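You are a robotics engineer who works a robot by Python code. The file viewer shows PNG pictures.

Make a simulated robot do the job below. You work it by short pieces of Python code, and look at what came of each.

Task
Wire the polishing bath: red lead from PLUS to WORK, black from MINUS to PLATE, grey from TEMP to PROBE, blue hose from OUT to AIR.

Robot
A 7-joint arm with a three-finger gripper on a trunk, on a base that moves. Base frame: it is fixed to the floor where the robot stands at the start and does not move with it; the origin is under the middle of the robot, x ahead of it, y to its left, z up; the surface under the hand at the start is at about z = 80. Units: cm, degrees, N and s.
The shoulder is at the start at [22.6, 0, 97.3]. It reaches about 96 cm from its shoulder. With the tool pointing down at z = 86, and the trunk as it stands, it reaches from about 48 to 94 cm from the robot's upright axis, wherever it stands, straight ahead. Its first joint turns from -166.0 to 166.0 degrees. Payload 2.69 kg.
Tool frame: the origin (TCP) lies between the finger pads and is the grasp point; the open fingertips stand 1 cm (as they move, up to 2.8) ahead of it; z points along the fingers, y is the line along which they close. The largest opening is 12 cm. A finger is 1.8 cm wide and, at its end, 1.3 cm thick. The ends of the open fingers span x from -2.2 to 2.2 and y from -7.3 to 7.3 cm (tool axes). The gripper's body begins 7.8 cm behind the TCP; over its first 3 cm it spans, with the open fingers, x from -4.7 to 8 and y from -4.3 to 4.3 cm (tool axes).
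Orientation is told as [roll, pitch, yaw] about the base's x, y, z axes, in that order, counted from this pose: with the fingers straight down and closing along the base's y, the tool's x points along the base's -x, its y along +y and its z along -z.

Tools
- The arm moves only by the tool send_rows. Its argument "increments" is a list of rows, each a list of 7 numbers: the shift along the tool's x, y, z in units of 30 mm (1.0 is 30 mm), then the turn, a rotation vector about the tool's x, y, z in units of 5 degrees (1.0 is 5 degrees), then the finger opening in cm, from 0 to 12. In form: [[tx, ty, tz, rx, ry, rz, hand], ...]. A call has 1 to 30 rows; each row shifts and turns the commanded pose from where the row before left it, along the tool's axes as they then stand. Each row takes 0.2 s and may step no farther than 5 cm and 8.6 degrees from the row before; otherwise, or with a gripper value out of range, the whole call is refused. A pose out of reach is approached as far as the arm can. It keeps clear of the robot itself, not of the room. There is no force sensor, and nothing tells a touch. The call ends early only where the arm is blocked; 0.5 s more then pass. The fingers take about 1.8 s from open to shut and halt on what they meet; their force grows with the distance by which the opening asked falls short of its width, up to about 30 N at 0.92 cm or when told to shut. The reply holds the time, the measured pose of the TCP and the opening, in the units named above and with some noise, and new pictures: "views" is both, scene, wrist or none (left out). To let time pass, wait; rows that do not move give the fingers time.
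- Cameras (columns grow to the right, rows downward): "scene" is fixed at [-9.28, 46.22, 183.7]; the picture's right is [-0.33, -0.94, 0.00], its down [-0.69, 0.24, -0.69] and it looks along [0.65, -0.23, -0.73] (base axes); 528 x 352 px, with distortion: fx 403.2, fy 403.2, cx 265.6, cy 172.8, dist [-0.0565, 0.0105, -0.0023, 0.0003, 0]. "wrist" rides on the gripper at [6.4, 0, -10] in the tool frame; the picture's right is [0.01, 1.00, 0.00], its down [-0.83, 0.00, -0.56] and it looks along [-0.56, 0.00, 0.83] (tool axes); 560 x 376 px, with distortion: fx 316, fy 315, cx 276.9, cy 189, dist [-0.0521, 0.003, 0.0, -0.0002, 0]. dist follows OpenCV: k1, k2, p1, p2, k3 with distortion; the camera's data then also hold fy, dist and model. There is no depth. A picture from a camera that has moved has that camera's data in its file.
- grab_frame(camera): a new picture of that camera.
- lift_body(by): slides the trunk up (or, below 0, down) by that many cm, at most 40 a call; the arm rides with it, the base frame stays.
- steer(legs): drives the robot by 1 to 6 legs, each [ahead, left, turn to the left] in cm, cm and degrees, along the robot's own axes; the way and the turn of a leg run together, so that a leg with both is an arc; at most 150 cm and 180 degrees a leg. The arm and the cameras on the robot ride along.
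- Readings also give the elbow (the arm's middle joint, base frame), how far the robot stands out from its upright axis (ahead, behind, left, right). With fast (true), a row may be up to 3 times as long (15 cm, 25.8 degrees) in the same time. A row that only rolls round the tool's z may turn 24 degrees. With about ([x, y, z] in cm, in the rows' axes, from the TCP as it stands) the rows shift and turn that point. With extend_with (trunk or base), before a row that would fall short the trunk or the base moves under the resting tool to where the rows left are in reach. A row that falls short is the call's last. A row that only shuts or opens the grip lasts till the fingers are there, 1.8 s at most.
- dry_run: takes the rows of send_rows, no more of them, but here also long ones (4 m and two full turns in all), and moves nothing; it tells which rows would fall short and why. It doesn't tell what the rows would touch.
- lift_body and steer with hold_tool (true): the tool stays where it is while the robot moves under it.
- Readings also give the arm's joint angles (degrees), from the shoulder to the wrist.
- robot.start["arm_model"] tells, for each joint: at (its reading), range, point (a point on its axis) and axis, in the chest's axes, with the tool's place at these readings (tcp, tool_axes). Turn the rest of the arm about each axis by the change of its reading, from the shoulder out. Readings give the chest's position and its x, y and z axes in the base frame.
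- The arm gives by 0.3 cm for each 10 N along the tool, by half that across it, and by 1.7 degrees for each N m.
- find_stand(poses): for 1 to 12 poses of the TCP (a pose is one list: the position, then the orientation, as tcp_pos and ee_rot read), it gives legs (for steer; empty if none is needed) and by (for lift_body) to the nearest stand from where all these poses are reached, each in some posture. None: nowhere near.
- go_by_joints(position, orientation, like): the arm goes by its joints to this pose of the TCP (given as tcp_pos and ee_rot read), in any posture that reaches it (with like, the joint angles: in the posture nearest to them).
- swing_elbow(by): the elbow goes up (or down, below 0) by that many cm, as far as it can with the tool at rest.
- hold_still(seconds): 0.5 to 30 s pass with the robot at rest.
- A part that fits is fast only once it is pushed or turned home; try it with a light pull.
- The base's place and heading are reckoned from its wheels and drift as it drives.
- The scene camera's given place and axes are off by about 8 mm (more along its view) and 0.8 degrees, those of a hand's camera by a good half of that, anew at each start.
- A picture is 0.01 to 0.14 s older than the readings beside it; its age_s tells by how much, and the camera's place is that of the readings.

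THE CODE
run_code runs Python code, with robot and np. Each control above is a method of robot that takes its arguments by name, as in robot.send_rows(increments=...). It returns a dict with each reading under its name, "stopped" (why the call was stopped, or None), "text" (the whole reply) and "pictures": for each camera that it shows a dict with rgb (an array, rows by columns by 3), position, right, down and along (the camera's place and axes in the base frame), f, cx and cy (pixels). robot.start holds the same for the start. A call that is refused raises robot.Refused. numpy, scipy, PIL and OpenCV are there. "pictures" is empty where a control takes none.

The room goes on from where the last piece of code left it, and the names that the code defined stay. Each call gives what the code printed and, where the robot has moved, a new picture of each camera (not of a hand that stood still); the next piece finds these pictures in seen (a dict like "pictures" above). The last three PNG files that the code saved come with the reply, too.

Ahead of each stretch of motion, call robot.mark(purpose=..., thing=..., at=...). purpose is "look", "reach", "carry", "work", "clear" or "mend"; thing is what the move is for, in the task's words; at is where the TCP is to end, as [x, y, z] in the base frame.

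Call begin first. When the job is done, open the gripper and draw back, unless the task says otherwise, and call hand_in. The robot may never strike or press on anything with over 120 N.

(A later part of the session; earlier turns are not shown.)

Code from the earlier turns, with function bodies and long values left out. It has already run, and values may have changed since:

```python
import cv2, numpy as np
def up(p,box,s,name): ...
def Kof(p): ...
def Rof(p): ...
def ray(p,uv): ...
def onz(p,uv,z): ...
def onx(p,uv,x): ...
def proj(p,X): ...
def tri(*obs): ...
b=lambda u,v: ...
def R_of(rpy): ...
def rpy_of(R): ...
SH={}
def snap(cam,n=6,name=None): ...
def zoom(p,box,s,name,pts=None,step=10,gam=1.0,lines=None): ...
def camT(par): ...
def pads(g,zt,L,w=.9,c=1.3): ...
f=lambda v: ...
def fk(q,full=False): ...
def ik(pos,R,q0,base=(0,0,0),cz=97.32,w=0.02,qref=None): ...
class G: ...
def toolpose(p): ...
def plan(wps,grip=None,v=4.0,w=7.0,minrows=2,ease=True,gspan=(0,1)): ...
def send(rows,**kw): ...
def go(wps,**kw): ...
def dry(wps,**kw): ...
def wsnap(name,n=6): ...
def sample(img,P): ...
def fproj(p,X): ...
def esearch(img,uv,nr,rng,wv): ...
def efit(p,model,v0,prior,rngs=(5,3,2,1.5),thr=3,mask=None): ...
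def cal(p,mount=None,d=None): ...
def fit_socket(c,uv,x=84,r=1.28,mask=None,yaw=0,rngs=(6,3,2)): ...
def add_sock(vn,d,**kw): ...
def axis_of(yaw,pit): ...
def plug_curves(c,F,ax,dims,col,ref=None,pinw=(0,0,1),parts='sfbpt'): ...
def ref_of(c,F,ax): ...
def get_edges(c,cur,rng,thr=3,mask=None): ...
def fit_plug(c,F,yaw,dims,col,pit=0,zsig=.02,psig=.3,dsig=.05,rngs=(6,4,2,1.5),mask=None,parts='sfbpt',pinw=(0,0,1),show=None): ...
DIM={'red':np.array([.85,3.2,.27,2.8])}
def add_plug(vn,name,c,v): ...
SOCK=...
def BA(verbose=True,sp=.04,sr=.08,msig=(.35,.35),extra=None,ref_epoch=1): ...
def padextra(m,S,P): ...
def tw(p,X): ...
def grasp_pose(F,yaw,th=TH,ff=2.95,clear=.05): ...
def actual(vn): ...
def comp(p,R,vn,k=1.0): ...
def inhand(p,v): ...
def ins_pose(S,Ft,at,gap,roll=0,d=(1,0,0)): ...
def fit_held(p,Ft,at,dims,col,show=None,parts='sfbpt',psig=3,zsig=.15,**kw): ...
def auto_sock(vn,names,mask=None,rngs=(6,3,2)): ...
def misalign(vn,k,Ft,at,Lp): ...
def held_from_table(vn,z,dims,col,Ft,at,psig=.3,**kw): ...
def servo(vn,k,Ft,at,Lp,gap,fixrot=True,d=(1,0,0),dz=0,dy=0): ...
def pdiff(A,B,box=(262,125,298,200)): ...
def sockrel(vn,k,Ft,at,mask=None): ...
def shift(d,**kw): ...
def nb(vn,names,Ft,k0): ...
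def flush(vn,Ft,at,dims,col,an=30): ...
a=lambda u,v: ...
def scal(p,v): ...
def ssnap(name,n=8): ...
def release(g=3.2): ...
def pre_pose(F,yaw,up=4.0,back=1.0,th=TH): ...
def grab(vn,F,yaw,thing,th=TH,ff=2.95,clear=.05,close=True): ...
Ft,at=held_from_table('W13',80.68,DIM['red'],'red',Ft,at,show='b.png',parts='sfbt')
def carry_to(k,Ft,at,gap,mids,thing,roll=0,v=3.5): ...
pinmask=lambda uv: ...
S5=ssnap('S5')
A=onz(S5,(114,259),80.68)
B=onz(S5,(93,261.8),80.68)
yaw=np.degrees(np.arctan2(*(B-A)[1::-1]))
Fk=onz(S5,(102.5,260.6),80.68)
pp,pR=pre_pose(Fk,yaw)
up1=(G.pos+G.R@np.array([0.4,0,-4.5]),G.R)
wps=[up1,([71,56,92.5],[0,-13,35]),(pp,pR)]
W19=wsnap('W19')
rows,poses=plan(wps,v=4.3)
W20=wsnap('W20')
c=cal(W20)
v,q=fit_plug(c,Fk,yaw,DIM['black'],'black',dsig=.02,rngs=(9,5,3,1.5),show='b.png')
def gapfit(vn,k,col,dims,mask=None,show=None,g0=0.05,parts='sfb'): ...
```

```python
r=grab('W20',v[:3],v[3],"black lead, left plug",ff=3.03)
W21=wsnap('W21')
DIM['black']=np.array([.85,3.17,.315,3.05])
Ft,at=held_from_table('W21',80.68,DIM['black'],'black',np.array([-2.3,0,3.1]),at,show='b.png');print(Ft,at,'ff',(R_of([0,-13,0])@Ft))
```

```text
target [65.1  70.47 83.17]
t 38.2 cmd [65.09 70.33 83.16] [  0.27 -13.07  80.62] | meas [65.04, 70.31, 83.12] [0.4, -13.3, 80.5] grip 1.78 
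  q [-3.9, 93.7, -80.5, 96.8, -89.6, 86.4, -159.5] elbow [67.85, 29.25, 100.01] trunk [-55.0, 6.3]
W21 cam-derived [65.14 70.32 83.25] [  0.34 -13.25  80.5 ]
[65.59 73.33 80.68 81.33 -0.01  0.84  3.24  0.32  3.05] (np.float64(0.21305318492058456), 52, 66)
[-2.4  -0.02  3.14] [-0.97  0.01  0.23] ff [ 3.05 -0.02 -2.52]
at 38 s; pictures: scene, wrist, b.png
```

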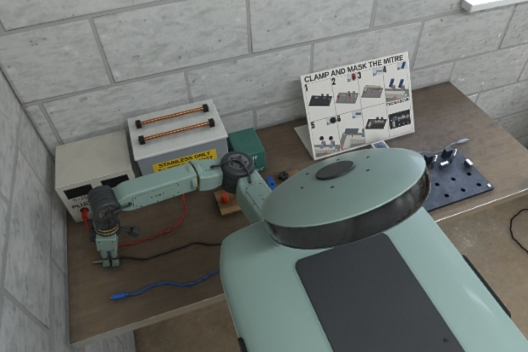

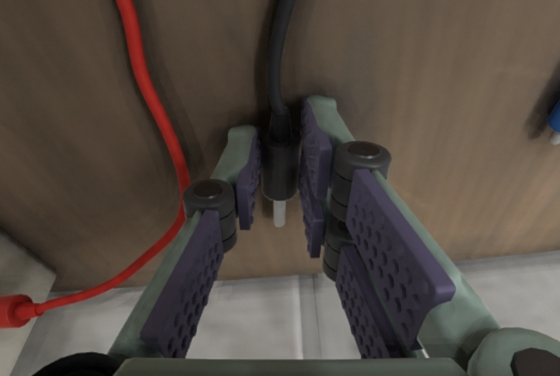

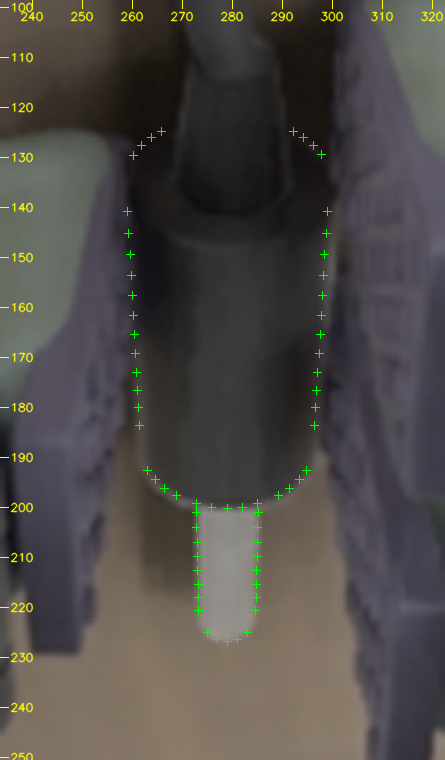

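```python
at=np.array([-.9735,.003,.2285]);at/=np.linalg.norm(at);Ft[1]=-.005
r=carry_to('MINUS',Ft,at,4.1,[([65.6,70,87.8],[0,-13,74]),([71,69,89.3],[0,-13,32])],"black lead to MINUS")
W22=wsnap('W22')
auto_sock('W22',['MINUS'],mask=pinmask);auto_sock('W22',['TEMP'],mask=lambda uv:uv[:,0]<168)
s=BA(0,extra=padextra);print(G.D['W22'],SOCK['MINUS'])
fit_held(W22,Ft,at,DIM['black'],'black',parts='sfb',zsig=.03)
e,a_=misalign('W22','MINUS',Ft,at,3.05)
zoom(W22,(220,100,340,260),7,'a.png',gam=.7,pts=fproj(camT(G.mount),np.array([Ft+at*3.05,Ft+at*(3.05-e[0])])))
```

```text
t 41.4 cmd [76.47 69.58 87.32] [  0.   -13.21  -0.17] | meas [76.42, 69.61, 87.35] [0.2, -13.1, -0.1] grip 1.78 
  q [-11.6, 103.1, -87.1, 74.6, -91.2, 95.3, -94.2] elbow [65.95, 33.81, 105.85] trunk [-55.0, 6.3]
W22 cam-derived [76.43 69.58 87.26] [  0.07 -13.17  -0.07]
W22 MINUS pred [277.78 236.12] got [276.49 235.47] 0.0692 [ 0.08 41.   48.  ]
W22 TEMP pred [159.19 235.59] got [157.64 234.92] 0.0647 [ 0.05 31.   48.  ]
[ 0.03  0.05  0.01  0.01 -0.01  0.03] [83.61 69.55 84.82]
held [ 3.07  0.04 -2.52  1.31 -0.71  0.85  3.17  0.32  3.05] (np.float64(0.34028709046020933), 42, 45)
tip-socket [-1.05  0.11 -0.01] axis [ 1.  0. -0.] face gap 4.1
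at 41 s; pictures: scene, wrist, a.png
```

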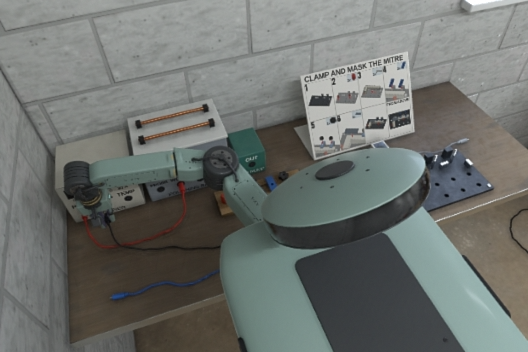

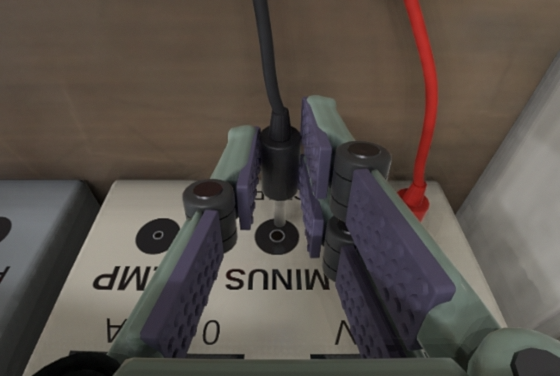

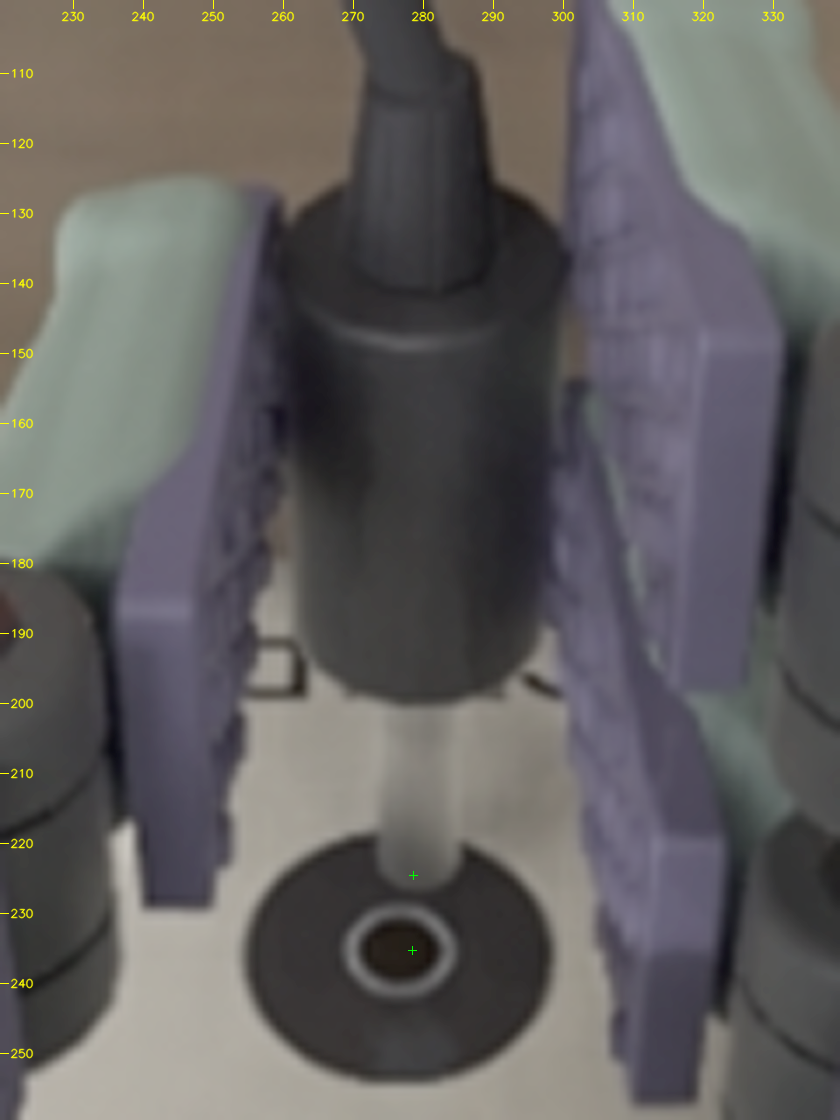

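```python
def insert_half(vn,k,Ft,at,Lp,depth,thing):
    robot.mark(purpose="work",thing=thing,at=servo(vn,k,Ft,at,Lp,0,False)[0].tolist())
    r=go([servo(vn,k,Ft,at,Lp,Lp+.3),servo(vn,k,Ft,at,Lp,Lp-depth)],v=.7);return r
r=insert_half('W22','MINUS',Ft,at,3.05,1.1,"black plug into MINUS")
W23=wsnap('W23');nb('W23',['TEMP'],Ft,'MINUS')
gap=SOCK['MINUS'][0]-(W23['tcp']+W23['R']@Ft)[0]
zoom(W23,(220,100,340,260),7,'a.png',gam=.7)
def rim(p,Ft,at,dims,col):
    return flush(p,Ft,at,dims,col)[0]
if gap<2.2 and abs(rim('W23',Ft,at,DIM['black'],'black'))<.15:
    r=shift([gap+.3,0,0],v=.7)
    W24=wsnap('W24');nb('W24',['TEMP'],Ft,'MINUS');zoom(W24,(220,100,340,260),7,'b.png',gam=.6)
```

```text
t 42.7 cmd [78.62 69.48 87.32] [  0.   -13.27  -0.32] | meas [78.64, 69.62, 87.3] [0.1, -13.0, -0.2] grip 1.78 
  q [-12.3, 102.9, -87.7, 70.1, -91.6, 94.9, -97.8] elbow [65.67, 34.68, 105.53] trunk [-55.0, 6.3]
W23 cam-derived [78.68 69.48 87.4 ] [  0.04 -13.08  -0.31]
by readings: socket-face [ 1.9   0.01 -0.01]
  TEMP [149.22 211.2 ] [149.15 212.07] [ 0.06 48.   48.  ] seen at [ 0.08 -0.03  0.  ]
W23 plug face -0.047 disc 0.185 gap 0.233
t 44.2 cmd [80.83 69.48 87.32] [  0.   -13.27  -0.32] | meas [80.37, 69.54, 87.32] [0.0, -12.8, -0.3] grip 1.78 
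  q [-13.3, 102.7, -88.2, 65.9, -91.9, 94.5, -101.0] elbow [65.35, 35.48, 105.72] trunk [-55.0, 6.3]
W24 cam-derived [80.4  69.59 87.27] [ -0.05 -12.95  -0.31]
by readings: socket-face [0.18 0.01 0.05]
  TEMP [138.97 190.28] [138.11 189.35] [ 0.04 48.   48.  ] seen at [-0.07 -0.02  0.  ]
at 44 s; pictures: scene, wrist, a.png, b.png
```

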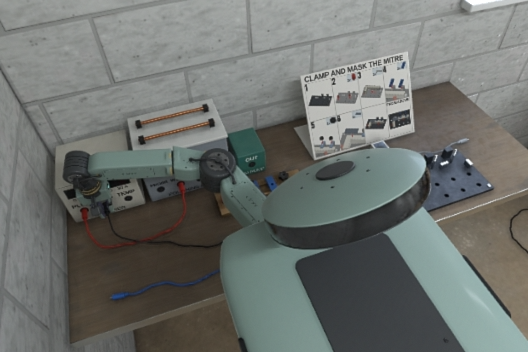

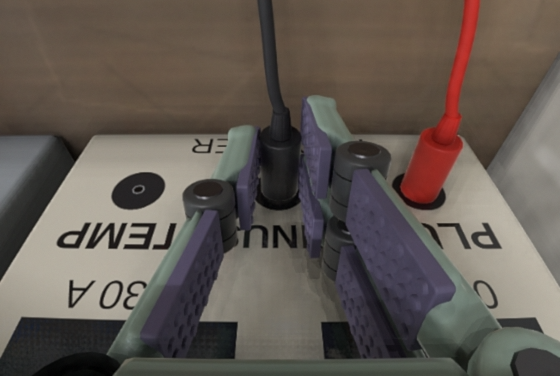

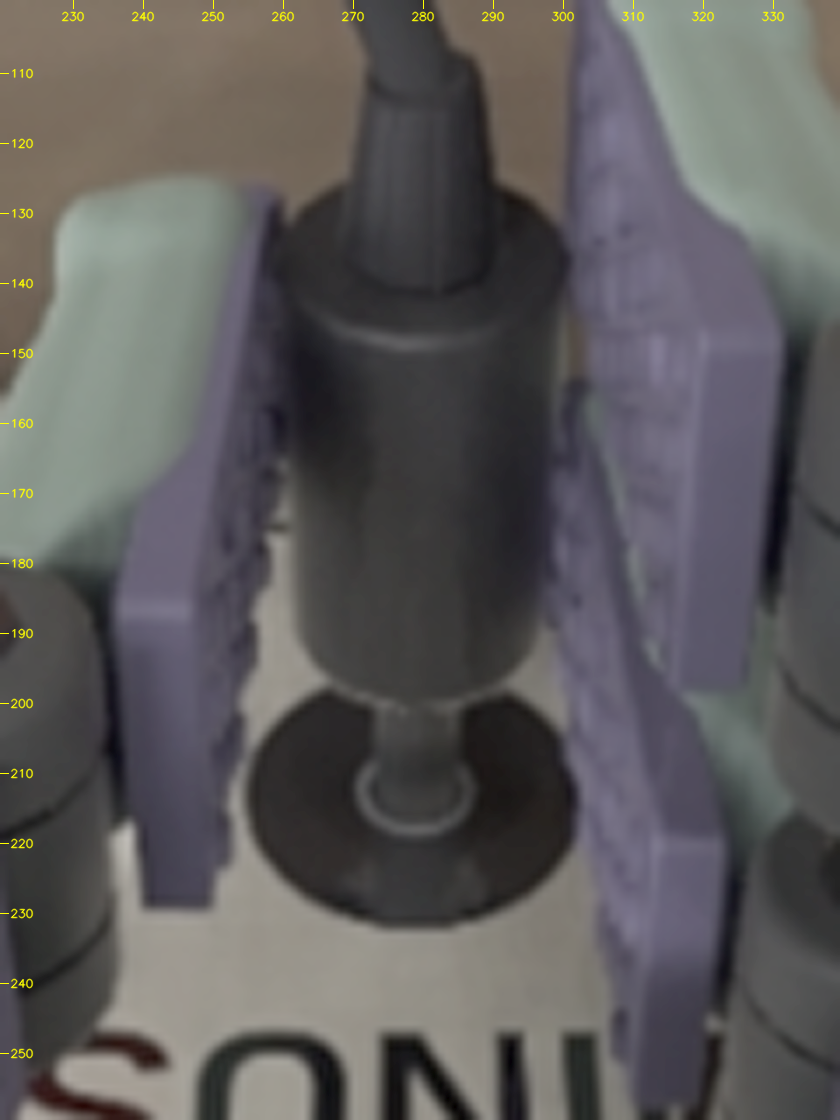

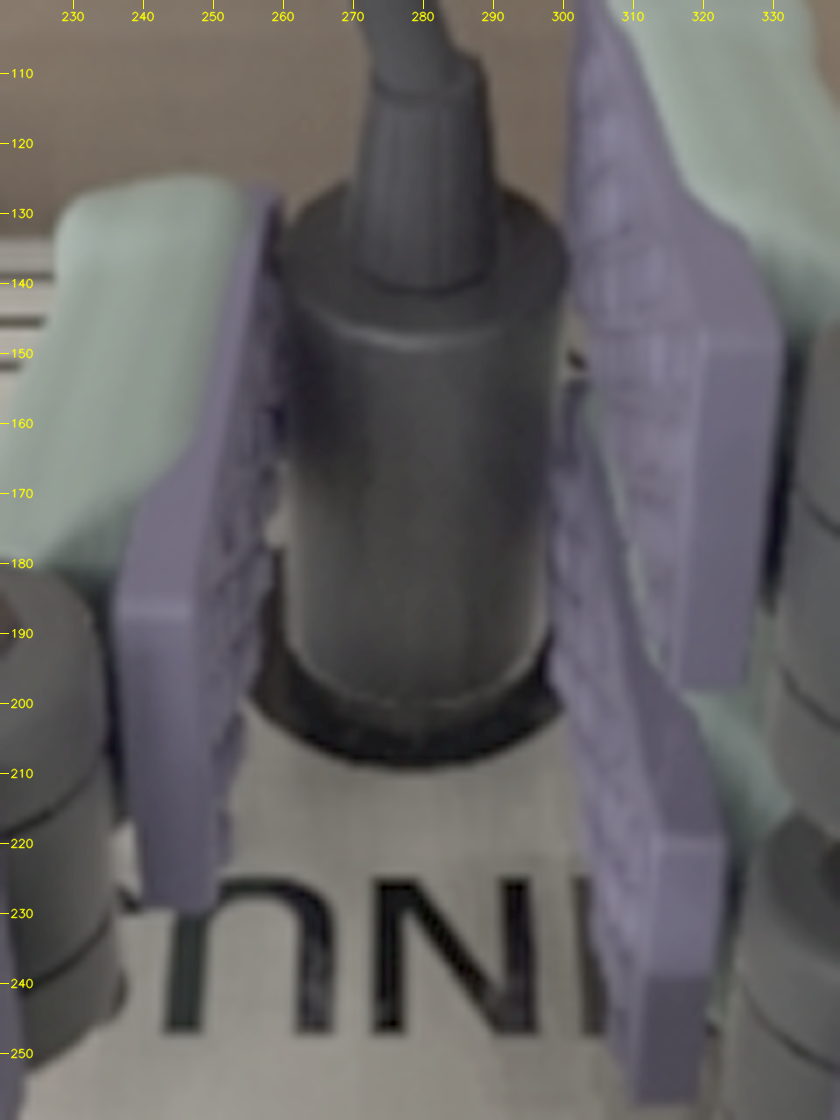

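```python
def arc(vn,u0=274,u1=284,v0=185,v1=215):
    g=SH[vn]['rgb'][v0:v1,u0:u1].astype(float).mean((1,2));d=np.gradient(g);k=int(np.argmax(d));a_,b_,c_=d[k-1:k+2]
    return v0+k+.5*(a_-c_)/(a_-2*b_+c_)
print([round(arc(n),2) for n in ('W10','W11','W16','W17','W18','W24')])
r=shift([.25,0,0],v=.4,minrows=1,ease=False)
W25=wsnap('W25');nb('W25',['TEMP'],Ft,'MINUS');print(arc('W25'));zoom(W25,(220,100,340,260),7,'b.png',gam=.6)
```

```text
[np.float64(205.77), np.float64(206.18), np.float64(204.1), np.float64(204.67), np.float64(204.79), np.float64(209.86)]
t 44.6 cmd [81.08 69.48 87.32] [  0.   -13.27  -0.32] | meas [80.63, 69.46, 87.31] [0.0, -12.8, -0.2] grip 1.78 
  q [-13.4, 102.6, -88.2, 65.5, -91.9, 94.4, -101.4] elbow [65.35, 35.48, 105.72] trunk [-55.0, 6.3]
W25 cam-derived [80.58 69.56 87.38] [ -0.13 -12.92  -0.2 ]
by readings: socket-face [-0.04  0.06  0.  ]
  TEMP [138.81 186.28] [136.91 186.72] [ 0.06 48.   48.  ] seen at [ 0.03 -0.11  0.  ]
207.11219512195123
at 45 s; pictures: scene, wrist, b.png
```

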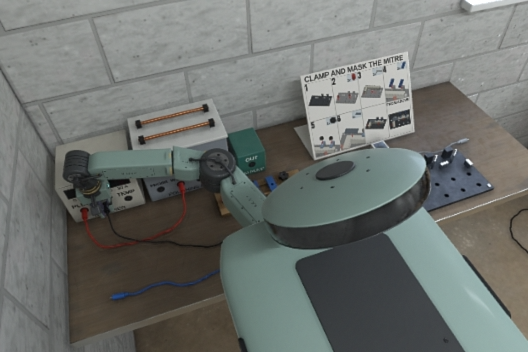

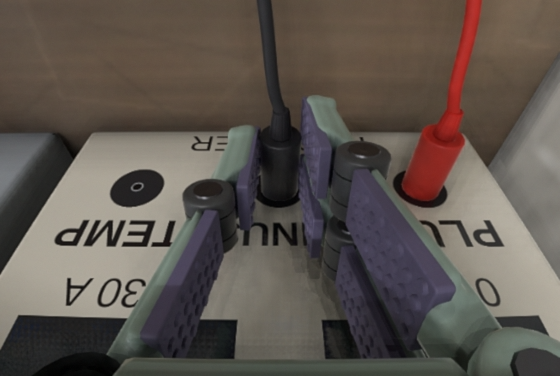

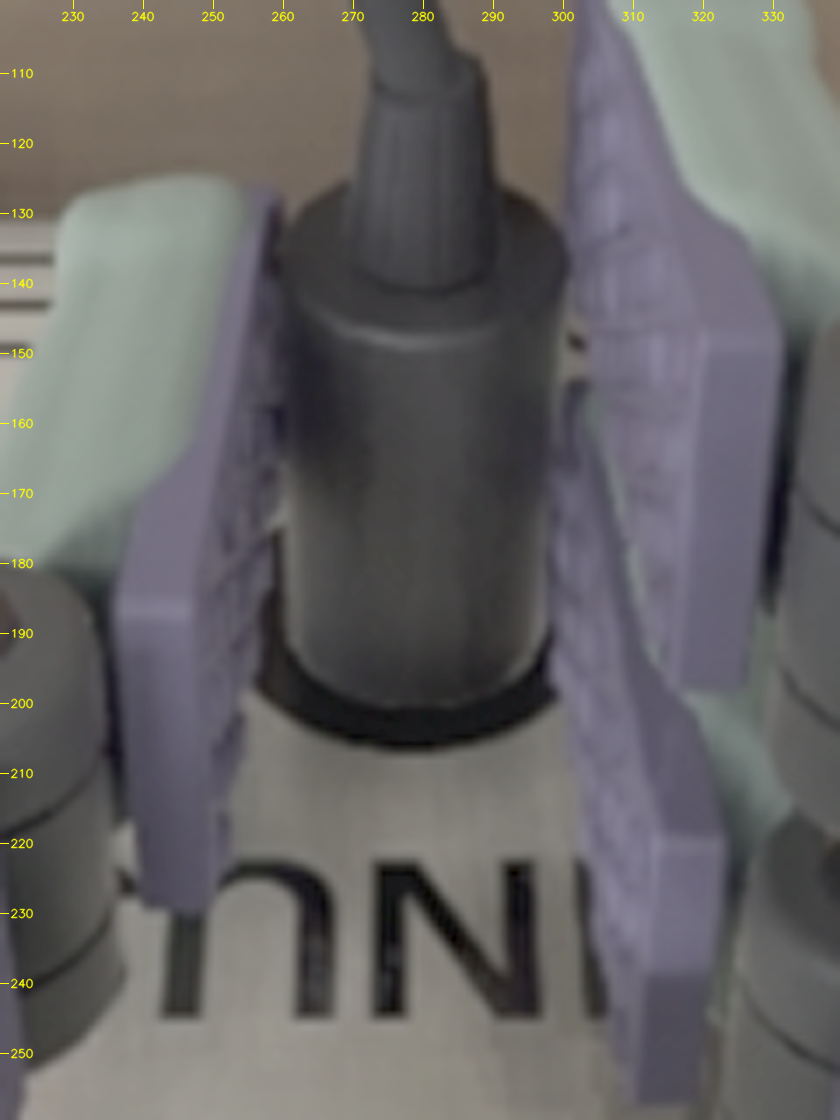

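```python
r=shift([-.6,0,0],v=.5)
W26=wsnap('W26');print(arc('W26'))
assert arc('W26')-arc('W25')<1.0
up1=(G.pos+G.R@np.array([0.4,0,-4.5]),G.R)
wps=[up1,([71,59,94],[0,-13,-25]),([62,44,92],[0,-13,-75]),([58.7,34.5,89],[0,-13,-97])]
dry(wps)
robot.mark(purpose="clear",thing="black plug in MINUS",at=up1[0].tolist())
release(3.2)
W27=wsnap('W27');gapfit('W27','MINUS','black',DIM['black'],parts='sb',show='a.png')
rows,poses=plan(wps,v=4.3)
robot.mark(purpose="reach",thing="black lead, other plug",at=[58,30,83.2])
r=send(rows)
W28=wsnap('W28');zoom(W28,(0,0,560,376),2.5,'b.png',step=20)
```

```text
t 45.4 cmd [80.48 69.48 87.32] [  0.   -13.27  -0.32] | meas [80.6, 69.49, 87.33] [0.4, -13.6, 0.0] grip 1.78 
  q [-12.7, 102.7, -88.2, 67.1, -92.3, 93.8, -100.6] elbow [65.93, 34.95, 105.42] trunk [-55.0, 6.3]
W26 cam-derived [80.56 69.61 87.34] [  0.4  -13.62  -0.12]
207.50418848167538
17 every row is in reach
t 45.9 cmd [80.48 69.48 87.32] [  0.   -13.27  -0.32] | meas [80.6, 69.57, 87.25] [-0.2, -13.5, 0.0] grip 3.2 
  q [-13.1, 102.8, -88.3, 66.5, -92.2, 94.2, -100.9] elbow [65.54, 35.05, 105.22] trunk [-55.0, 6.3]
W27 cam-derived [80.43 69.61 87.29] [ -0.   -13.42  -0.02]
W27 MINUS gap -0.024 [-0.03  0.06 -0.02  0.84  3.17  1.29] [ 0.12 71.   74.  ]
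t 49.7 cmd [58.7 34.5 89. ] [  0. -13. -97.] | meas [58.61, 34.42, 88.95] [0.3, -12.6, -96.7] grip 3.2 
  q [42.6, 109.8, -70.5, 134.4, -60.2, 101.7, 11.8] elbow [59.16, 3.25, 110.45] trunk [-55.0, 6.3]
W28 cam-derived [58.55 34.52 88.75] [  0.21 -12.64 -96.72]
at 50 s; pictures: scene, wrist, a.png, b.png
```

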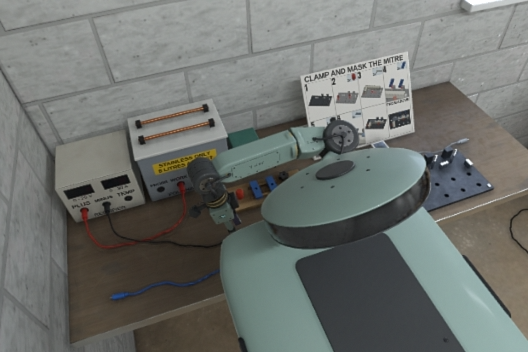

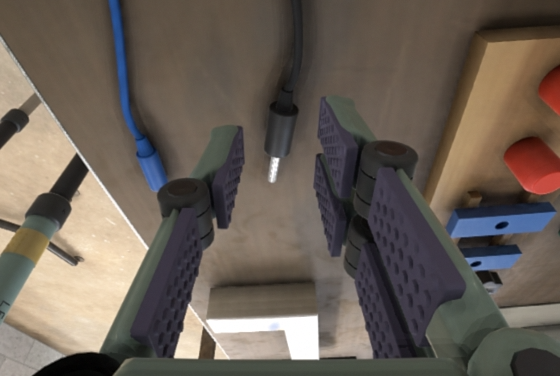

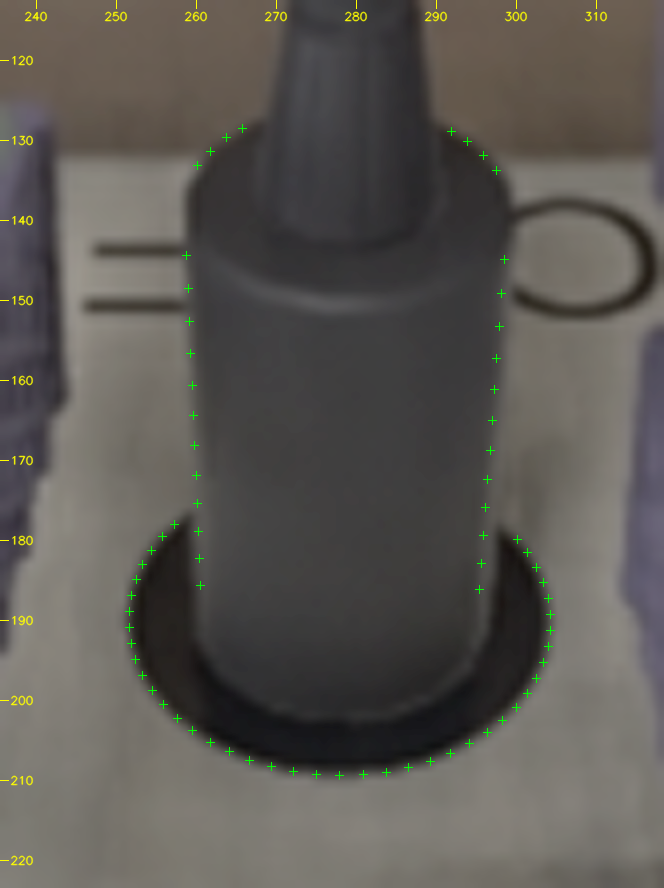

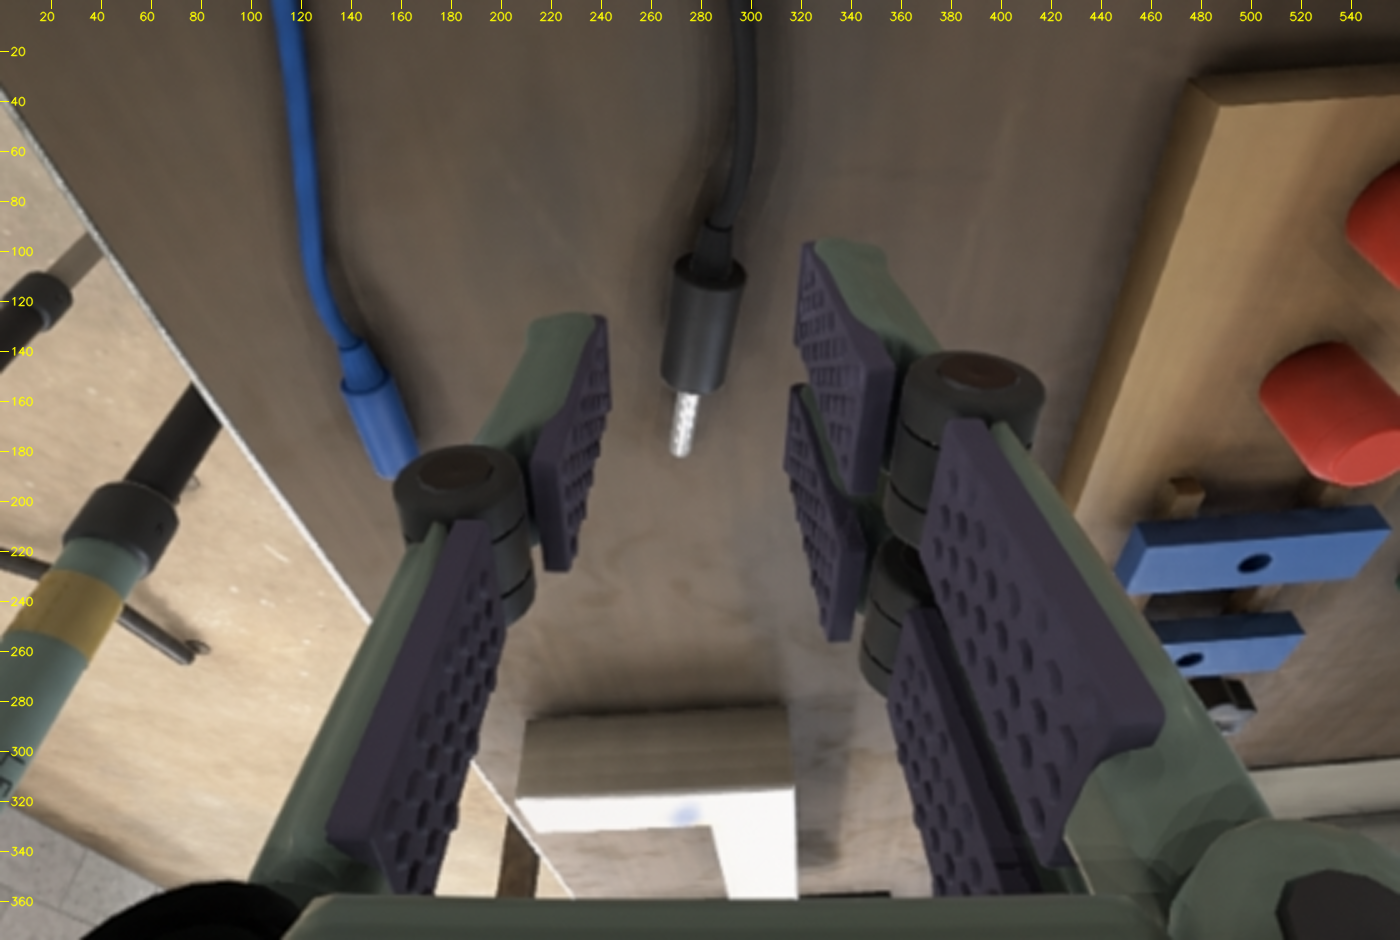

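```python
c=cal(W28)
A=onz(c,(283,110),80.68);B=onz(c,(271.5,181),80.68);yaw=np.degrees(np.arctan2(*(B-A)[1::-1]))
v,q=fit_plug(c,B-axis_of(yaw,0)*3.05,yaw,DIM['black'],'black',dsig=.02,rngs=(5,3,1.5),parts='sfbt',show='a.png');print(yaw,v,q)
assert q[0]<.3
r=grab('W28',v[:3],v[3],"black lead, other plug",ff=3.0)
W29=wsnap('W29')
Ft,at=held_from_table('W29',80.68,DIM['black'],'black',np.array([-2.35,0,3.1]),np.array([-.974,0,.226]),show='b.png',parts='ft');print(Ft,at,'ff',(R_of([0,-13,0])@Ft))
```

```text
-103.40992368871603 [  57.9    29.33   80.68 -103.92   -0.25    0.85    3.17    0.3     3.03] (np.float64(0.10028436305232488), 49, 50)
target [58.62 32.24 83.17]
t 52.0 cmd [58.74 32.27 83.32] [  -0.21  -13.41 -104.22] | meas [58.66, 32.35, 83.31] [-0.4, -13.2, -104.0] grip 1.79 
  q [45.7, 106.9, -79.2, 137.9, -66.7, 97.2, 16.9] elbow [58.79, 1.46, 108.5] trunk [-55.0, 6.3]
W29 cam-derived [58.7  32.51 83.25] [  -0.24  -13.18 -104.  ]
[  57.91   29.33   80.68 -103.73   -0.12    0.85    3.17    0.32    3.03] (np.float64(0.09483716755552342), 18, 18)
[-2.51  0.02  3.26] [-0.97  0.01  0.23] ff [ 3.18  0.02 -2.61]
at 52 s; pictures: scene, wrist, a.png, b.png
```

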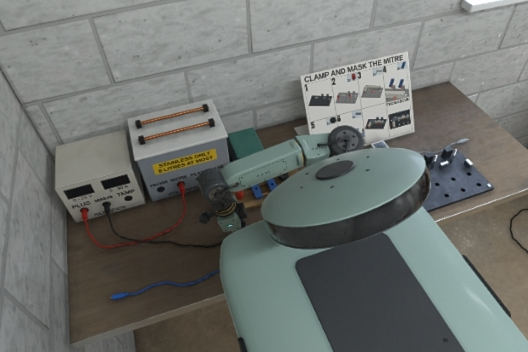

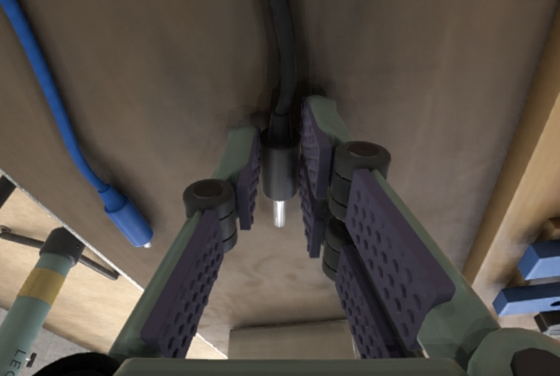

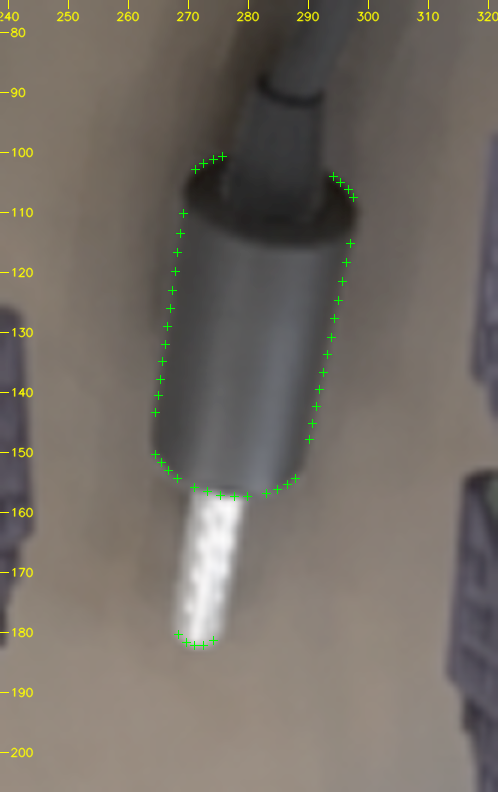

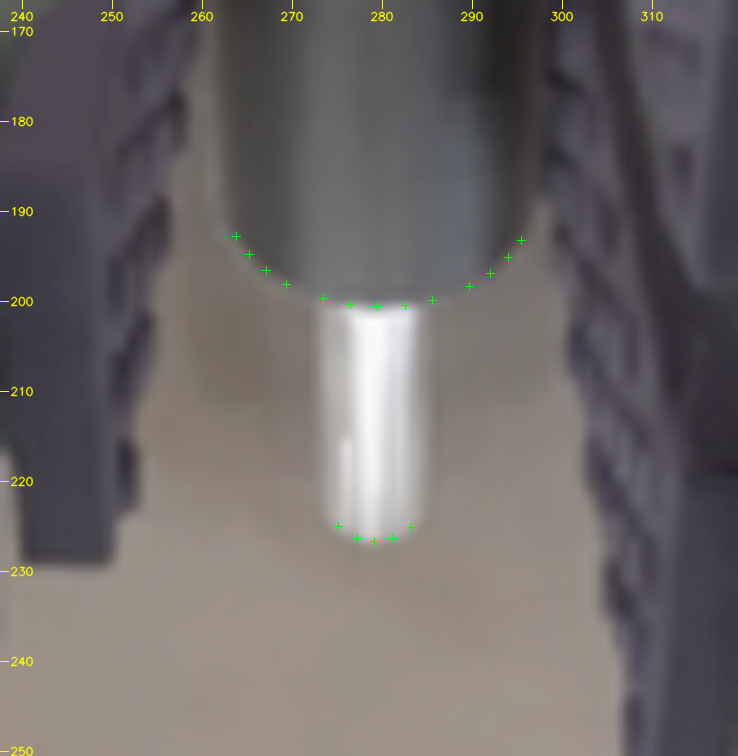

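```python
ct=camT(G.mount)
def along_ray(Ft,dz):
    d=Ft-ct['position'];dv=R_of([0,-13,0])@d;return Ft+d*dz/dv[2]
Ft=along_ray(Ft,+.04);Ft[1]=0.01;print(Ft)
r=carry_to('PLATE',Ft,at,4.1,[([59.6,33.3,87.8],[0,-13,-97]),([67.5,38.5,89.6],[0,-13,-45])],"black lead to PLATE")
W30=wsnap('W30')
auto_sock('W30',['PLATE'],mask=pinmask);auto_sock('W30',['AIR'],mask=lambda uv:uv[:,0]<168)
s=BA(0,extra=padextra);print(G.D['W30'],SOCK['PLATE'])
e,a_=misalign('W30','PLATE',Ft,at,3.05)
zoom(W30,(220,100,340,260),7,'a.png',gam=.7,pts=fproj(camT(G.mount),np.array([Ft+at*3.05,Ft+at*(3.05-e[0])])))
```

```text
[-2.48  0.01  3.21]
t 55.8 cmd [76.42 38.72 87.37] [  0.   -13.31  -0.34] | meas [76.58, 38.64, 87.26] [0.0, -13.5, -0.5] grip 1.79 
  q [38.8, 100.7, -76.3, 117.0, -87.4, 94.8, -100.4] elbow [61.72, 4.18, 104.76] trunk [-55.0, 6.3]
W30 cam-derived [76.55 38.83 87.24] [  0.07 -13.48  -0.48]
W30 PLATE pred [278.95 235.35] got [278.61 234.53] 0.0694 [ 0.05 41.   48.  ]
W30 AIR pred [166.3  235.23] got [166.38 234.45] 0.0649 [ 0.07 25.   48.  ]
[-0.01  0.01  0.04 -0.01 -0.02 -0.01] [83.68 38.71 84.8 ]
tip-socket [-0.91  0.02 -0.04] axis [ 1. -0.  0.] face gap 3.96
at 56 s; pictures: scene, wrist, a.png
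```

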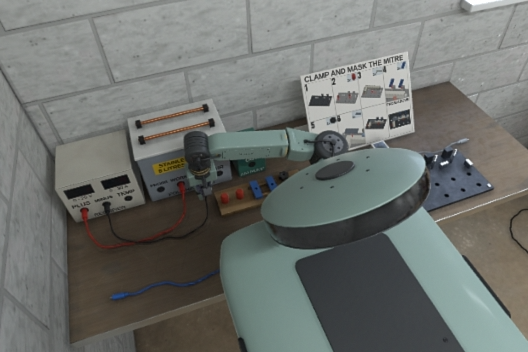

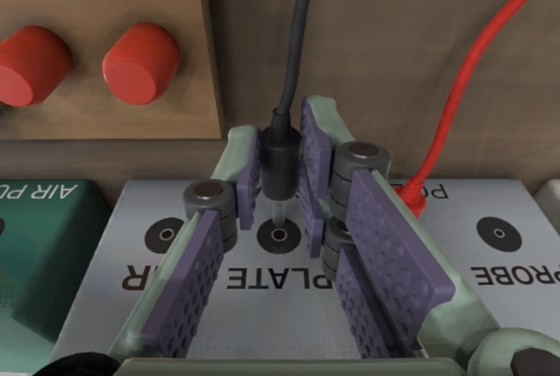

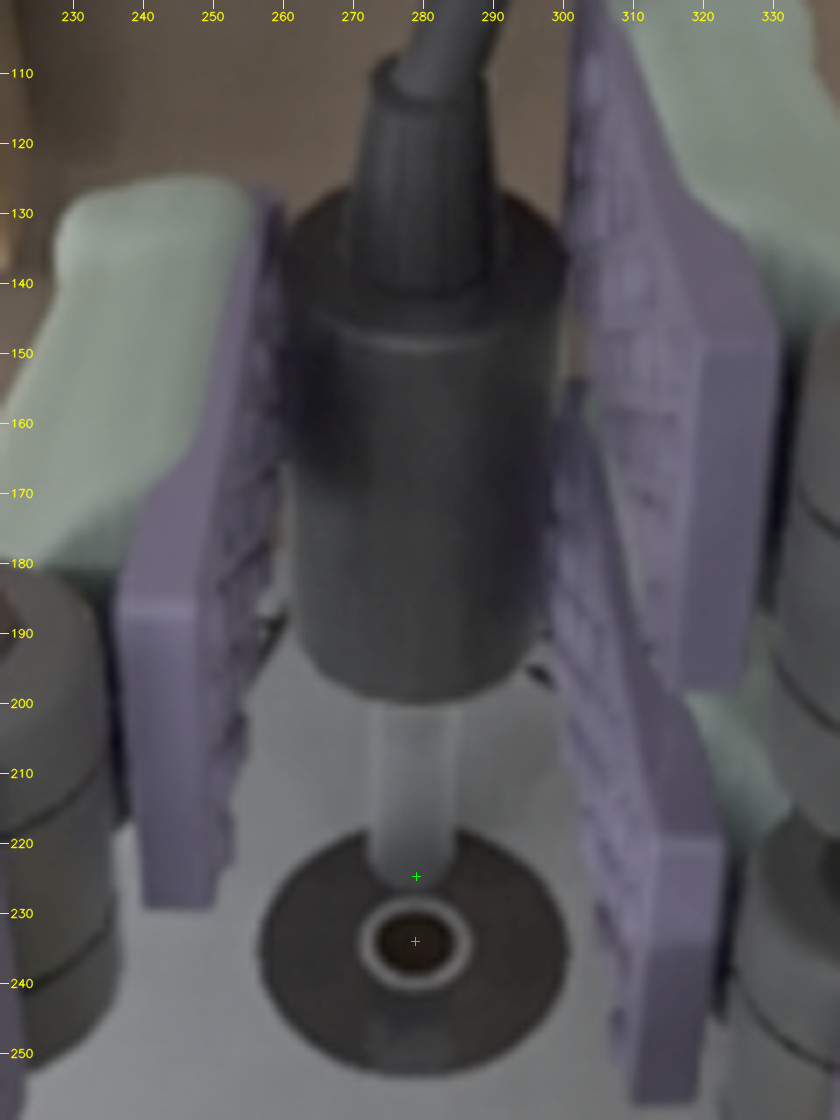

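```python
r=insert_half('W30','PLATE',Ft,at,3.05,1.1,"black plug into PLATE")
W31=wsnap('W31');nb('W31',['AIR'],Ft,'PLATE')
gap=SOCK['PLATE'][0]-(W31['tcp']+W31['R']@Ft)[0]
zoom(W31,(220,100,340,260),7,'a.png',gam=.7)
if gap<2.3 and abs(rim('W31',Ft,at,DIM['black'],'black'))<.15:
    r=shift([gap+.55,0,0],v=.7)
    W32=wsnap('W32');nb('W32',['AIR'],Ft,'PLATE');print(arc('W32'));zoom(W32,(220,100,340,260),7,'b.png',gam=.6)
```

```text
t 57.1 cmd [78.44 38.69 87.44] [  0.   -13.12  -0.19] | meas [78.43, 38.8, 87.43] [0.1, -13.1, -0.1] grip 1.79 
  q [37.9, 100.5, -76.9, 113.5, -88.0, 94.4, -103.6] elbow [62.08, 4.73, 104.53] trunk [-55.0, 6.3]
W31 cam-derived [78.35 38.66 87.3 ] [  0.05 -13.3    0.02]
by readings: socket-face [ 2.14 -0.04 -0.  ]
  AIR [157.12 214.21] [156.96 213.41] [ 0.06 48.   48.  ] seen at [-0.07  0.01  0.  ]
W31 plug face -0.071 disc 0.243 gap 0.314
t 58.5 cmd [81.13 38.69 87.44] [  0.   -13.12  -0.19] | meas [80.69, 38.73, 87.55] [-0.2, -12.3, -0.1] grip 1.79 
  q [36.3, 100.6, -77.9, 108.5, -87.9, 94.5, -106.9] elbow [62.63, 5.75, 104.77] trunk [-55.0, 6.3]
W32 cam-derived [80.49 38.75 87.38] [ -0.24 -12.35  -0.08]
by readings: socket-face [-0.02 -0.02 -0.06]
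  AIR [146.31 185.98] [146.01 186.64] [ 0.04 48.   48.  ] seen at [ 0.05 -0.03  0.  ]
206.9754856614246
at 59 s; pictures: scene, wrist, a.png, b.png
```

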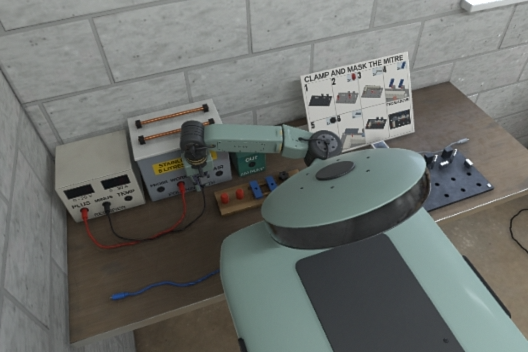

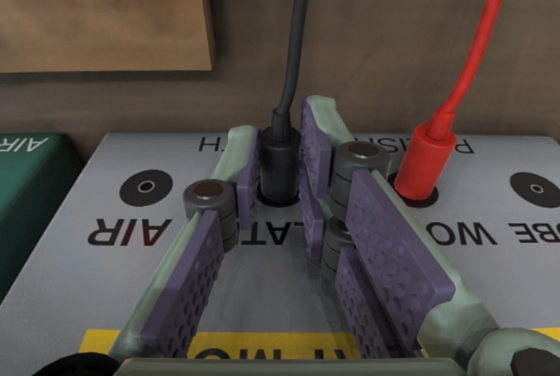

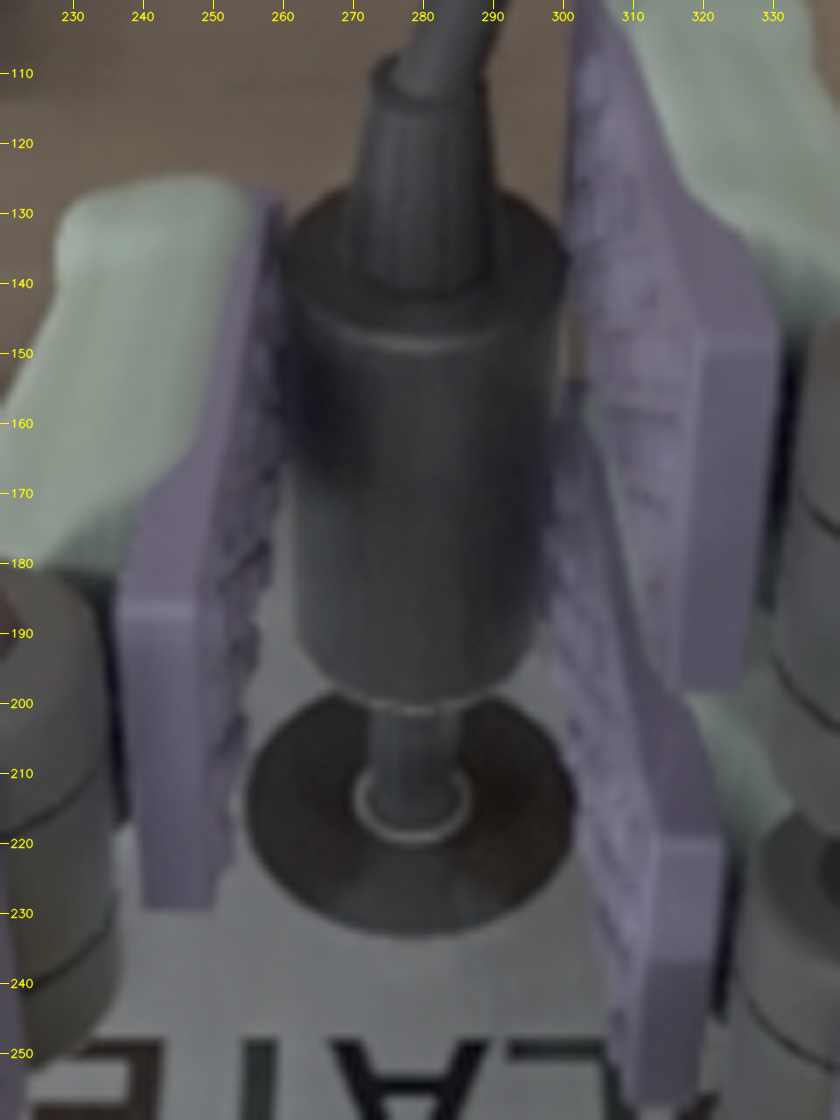

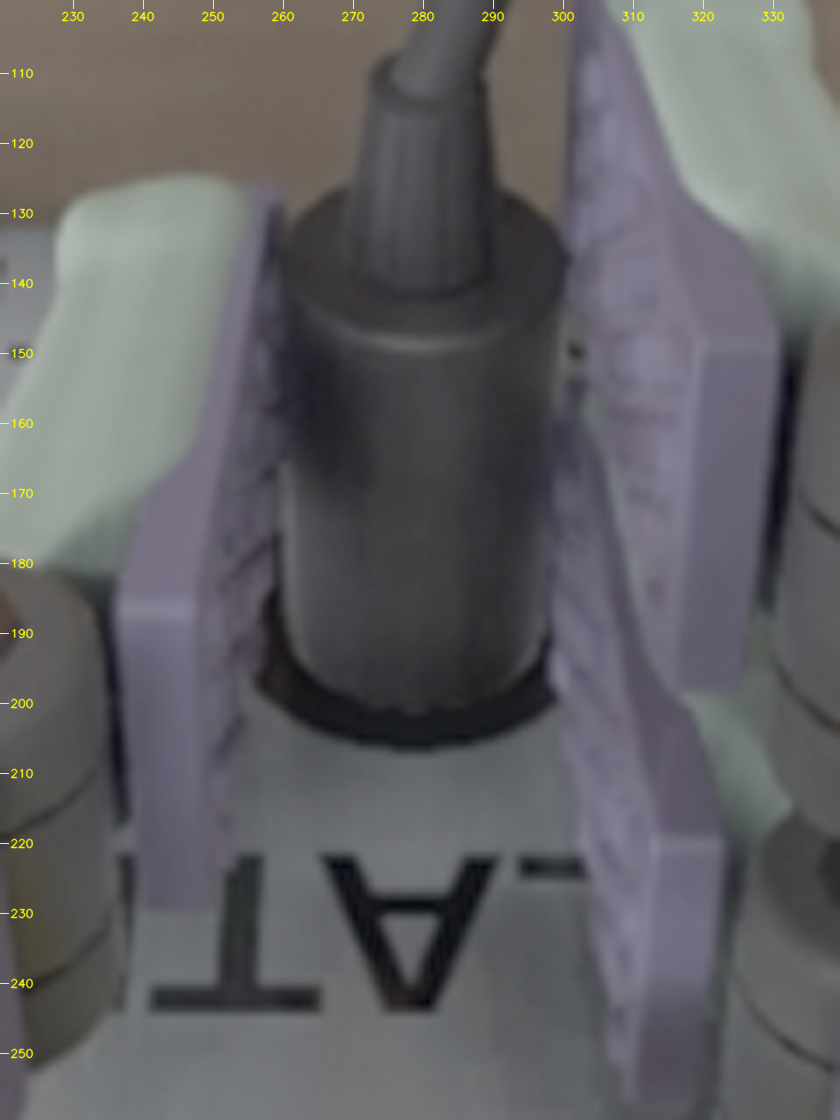

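```python
r=shift([-.68,0,0],v=.5)
W33=wsnap('W33');print(arc('W33'))
assert arc('W33')-arc('W32')<1.2
gapfit('W33','WORK','red',DIM['red'],show='a.png',mask=lambda uv:(uv[:,1]<185)|(uv[:,0]>400))
gapfit('W26','PLUS','red',DIM['red'],show='b.png',mask=lambda uv:(uv[:,1]<185)|(uv[:,0]>400))
robot.mark(purpose="clear",thing="black plug in PLATE",at=(G.pos+G.R@np.array([0.4,0,-4.5])).tolist())
release(3.2)
W34=wsnap('W34');gapfit('W34','PLATE','black',DIM['black'],parts='sb')
```

```text
t 59.3 cmd [80.45 38.69 87.44] [  0.   -13.12  -0.19] | meas [80.67, 38.74, 87.5] [0.1, -13.1, -0.2] grip 1.79 
  q [36.6, 100.6, -77.8, 109.4, -88.4, 94.2, -106.3] elbow [62.5, 5.28, 104.68] trunk [-55.0, 6.3]
W33 cam-derived [80.5  38.81 87.33] [  0.11 -13.02  -0.21]
207.21230881281863
W33 WORK gap 0.117 [0.   0.09 0.12 0.88 3.13 1.28] [ 0.09 70.   86.  ]
W26 PLUS gap 0.027 [-0.04  0.06  0.03  0.87  3.12  1.3 ] [ 0.13 80.   86.  ]
t 60.1 cmd [80.45 38.69 87.44] [  0.   -13.12  -0.19] | meas [80.35, 38.76, 87.46] [0.2, -13.2, -0.2] grip 3.16 
  q [36.7, 100.7, -77.7, 109.6, -88.4, 94.2, -106.1] elbow [62.62, 5.32, 104.28] trunk [-55.0, 6.3]
W34 cam-derived [80.42 38.76 87.54] [  0.05 -13.14  -0.25]
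W34 PLATE gap 0.007 [-0.01 -0.03  0.01  0.85  3.17  1.3 ] [ 0.18 73.   74.  ]
at 60 s; pictures: scene, wrist, a.png, b.png
```

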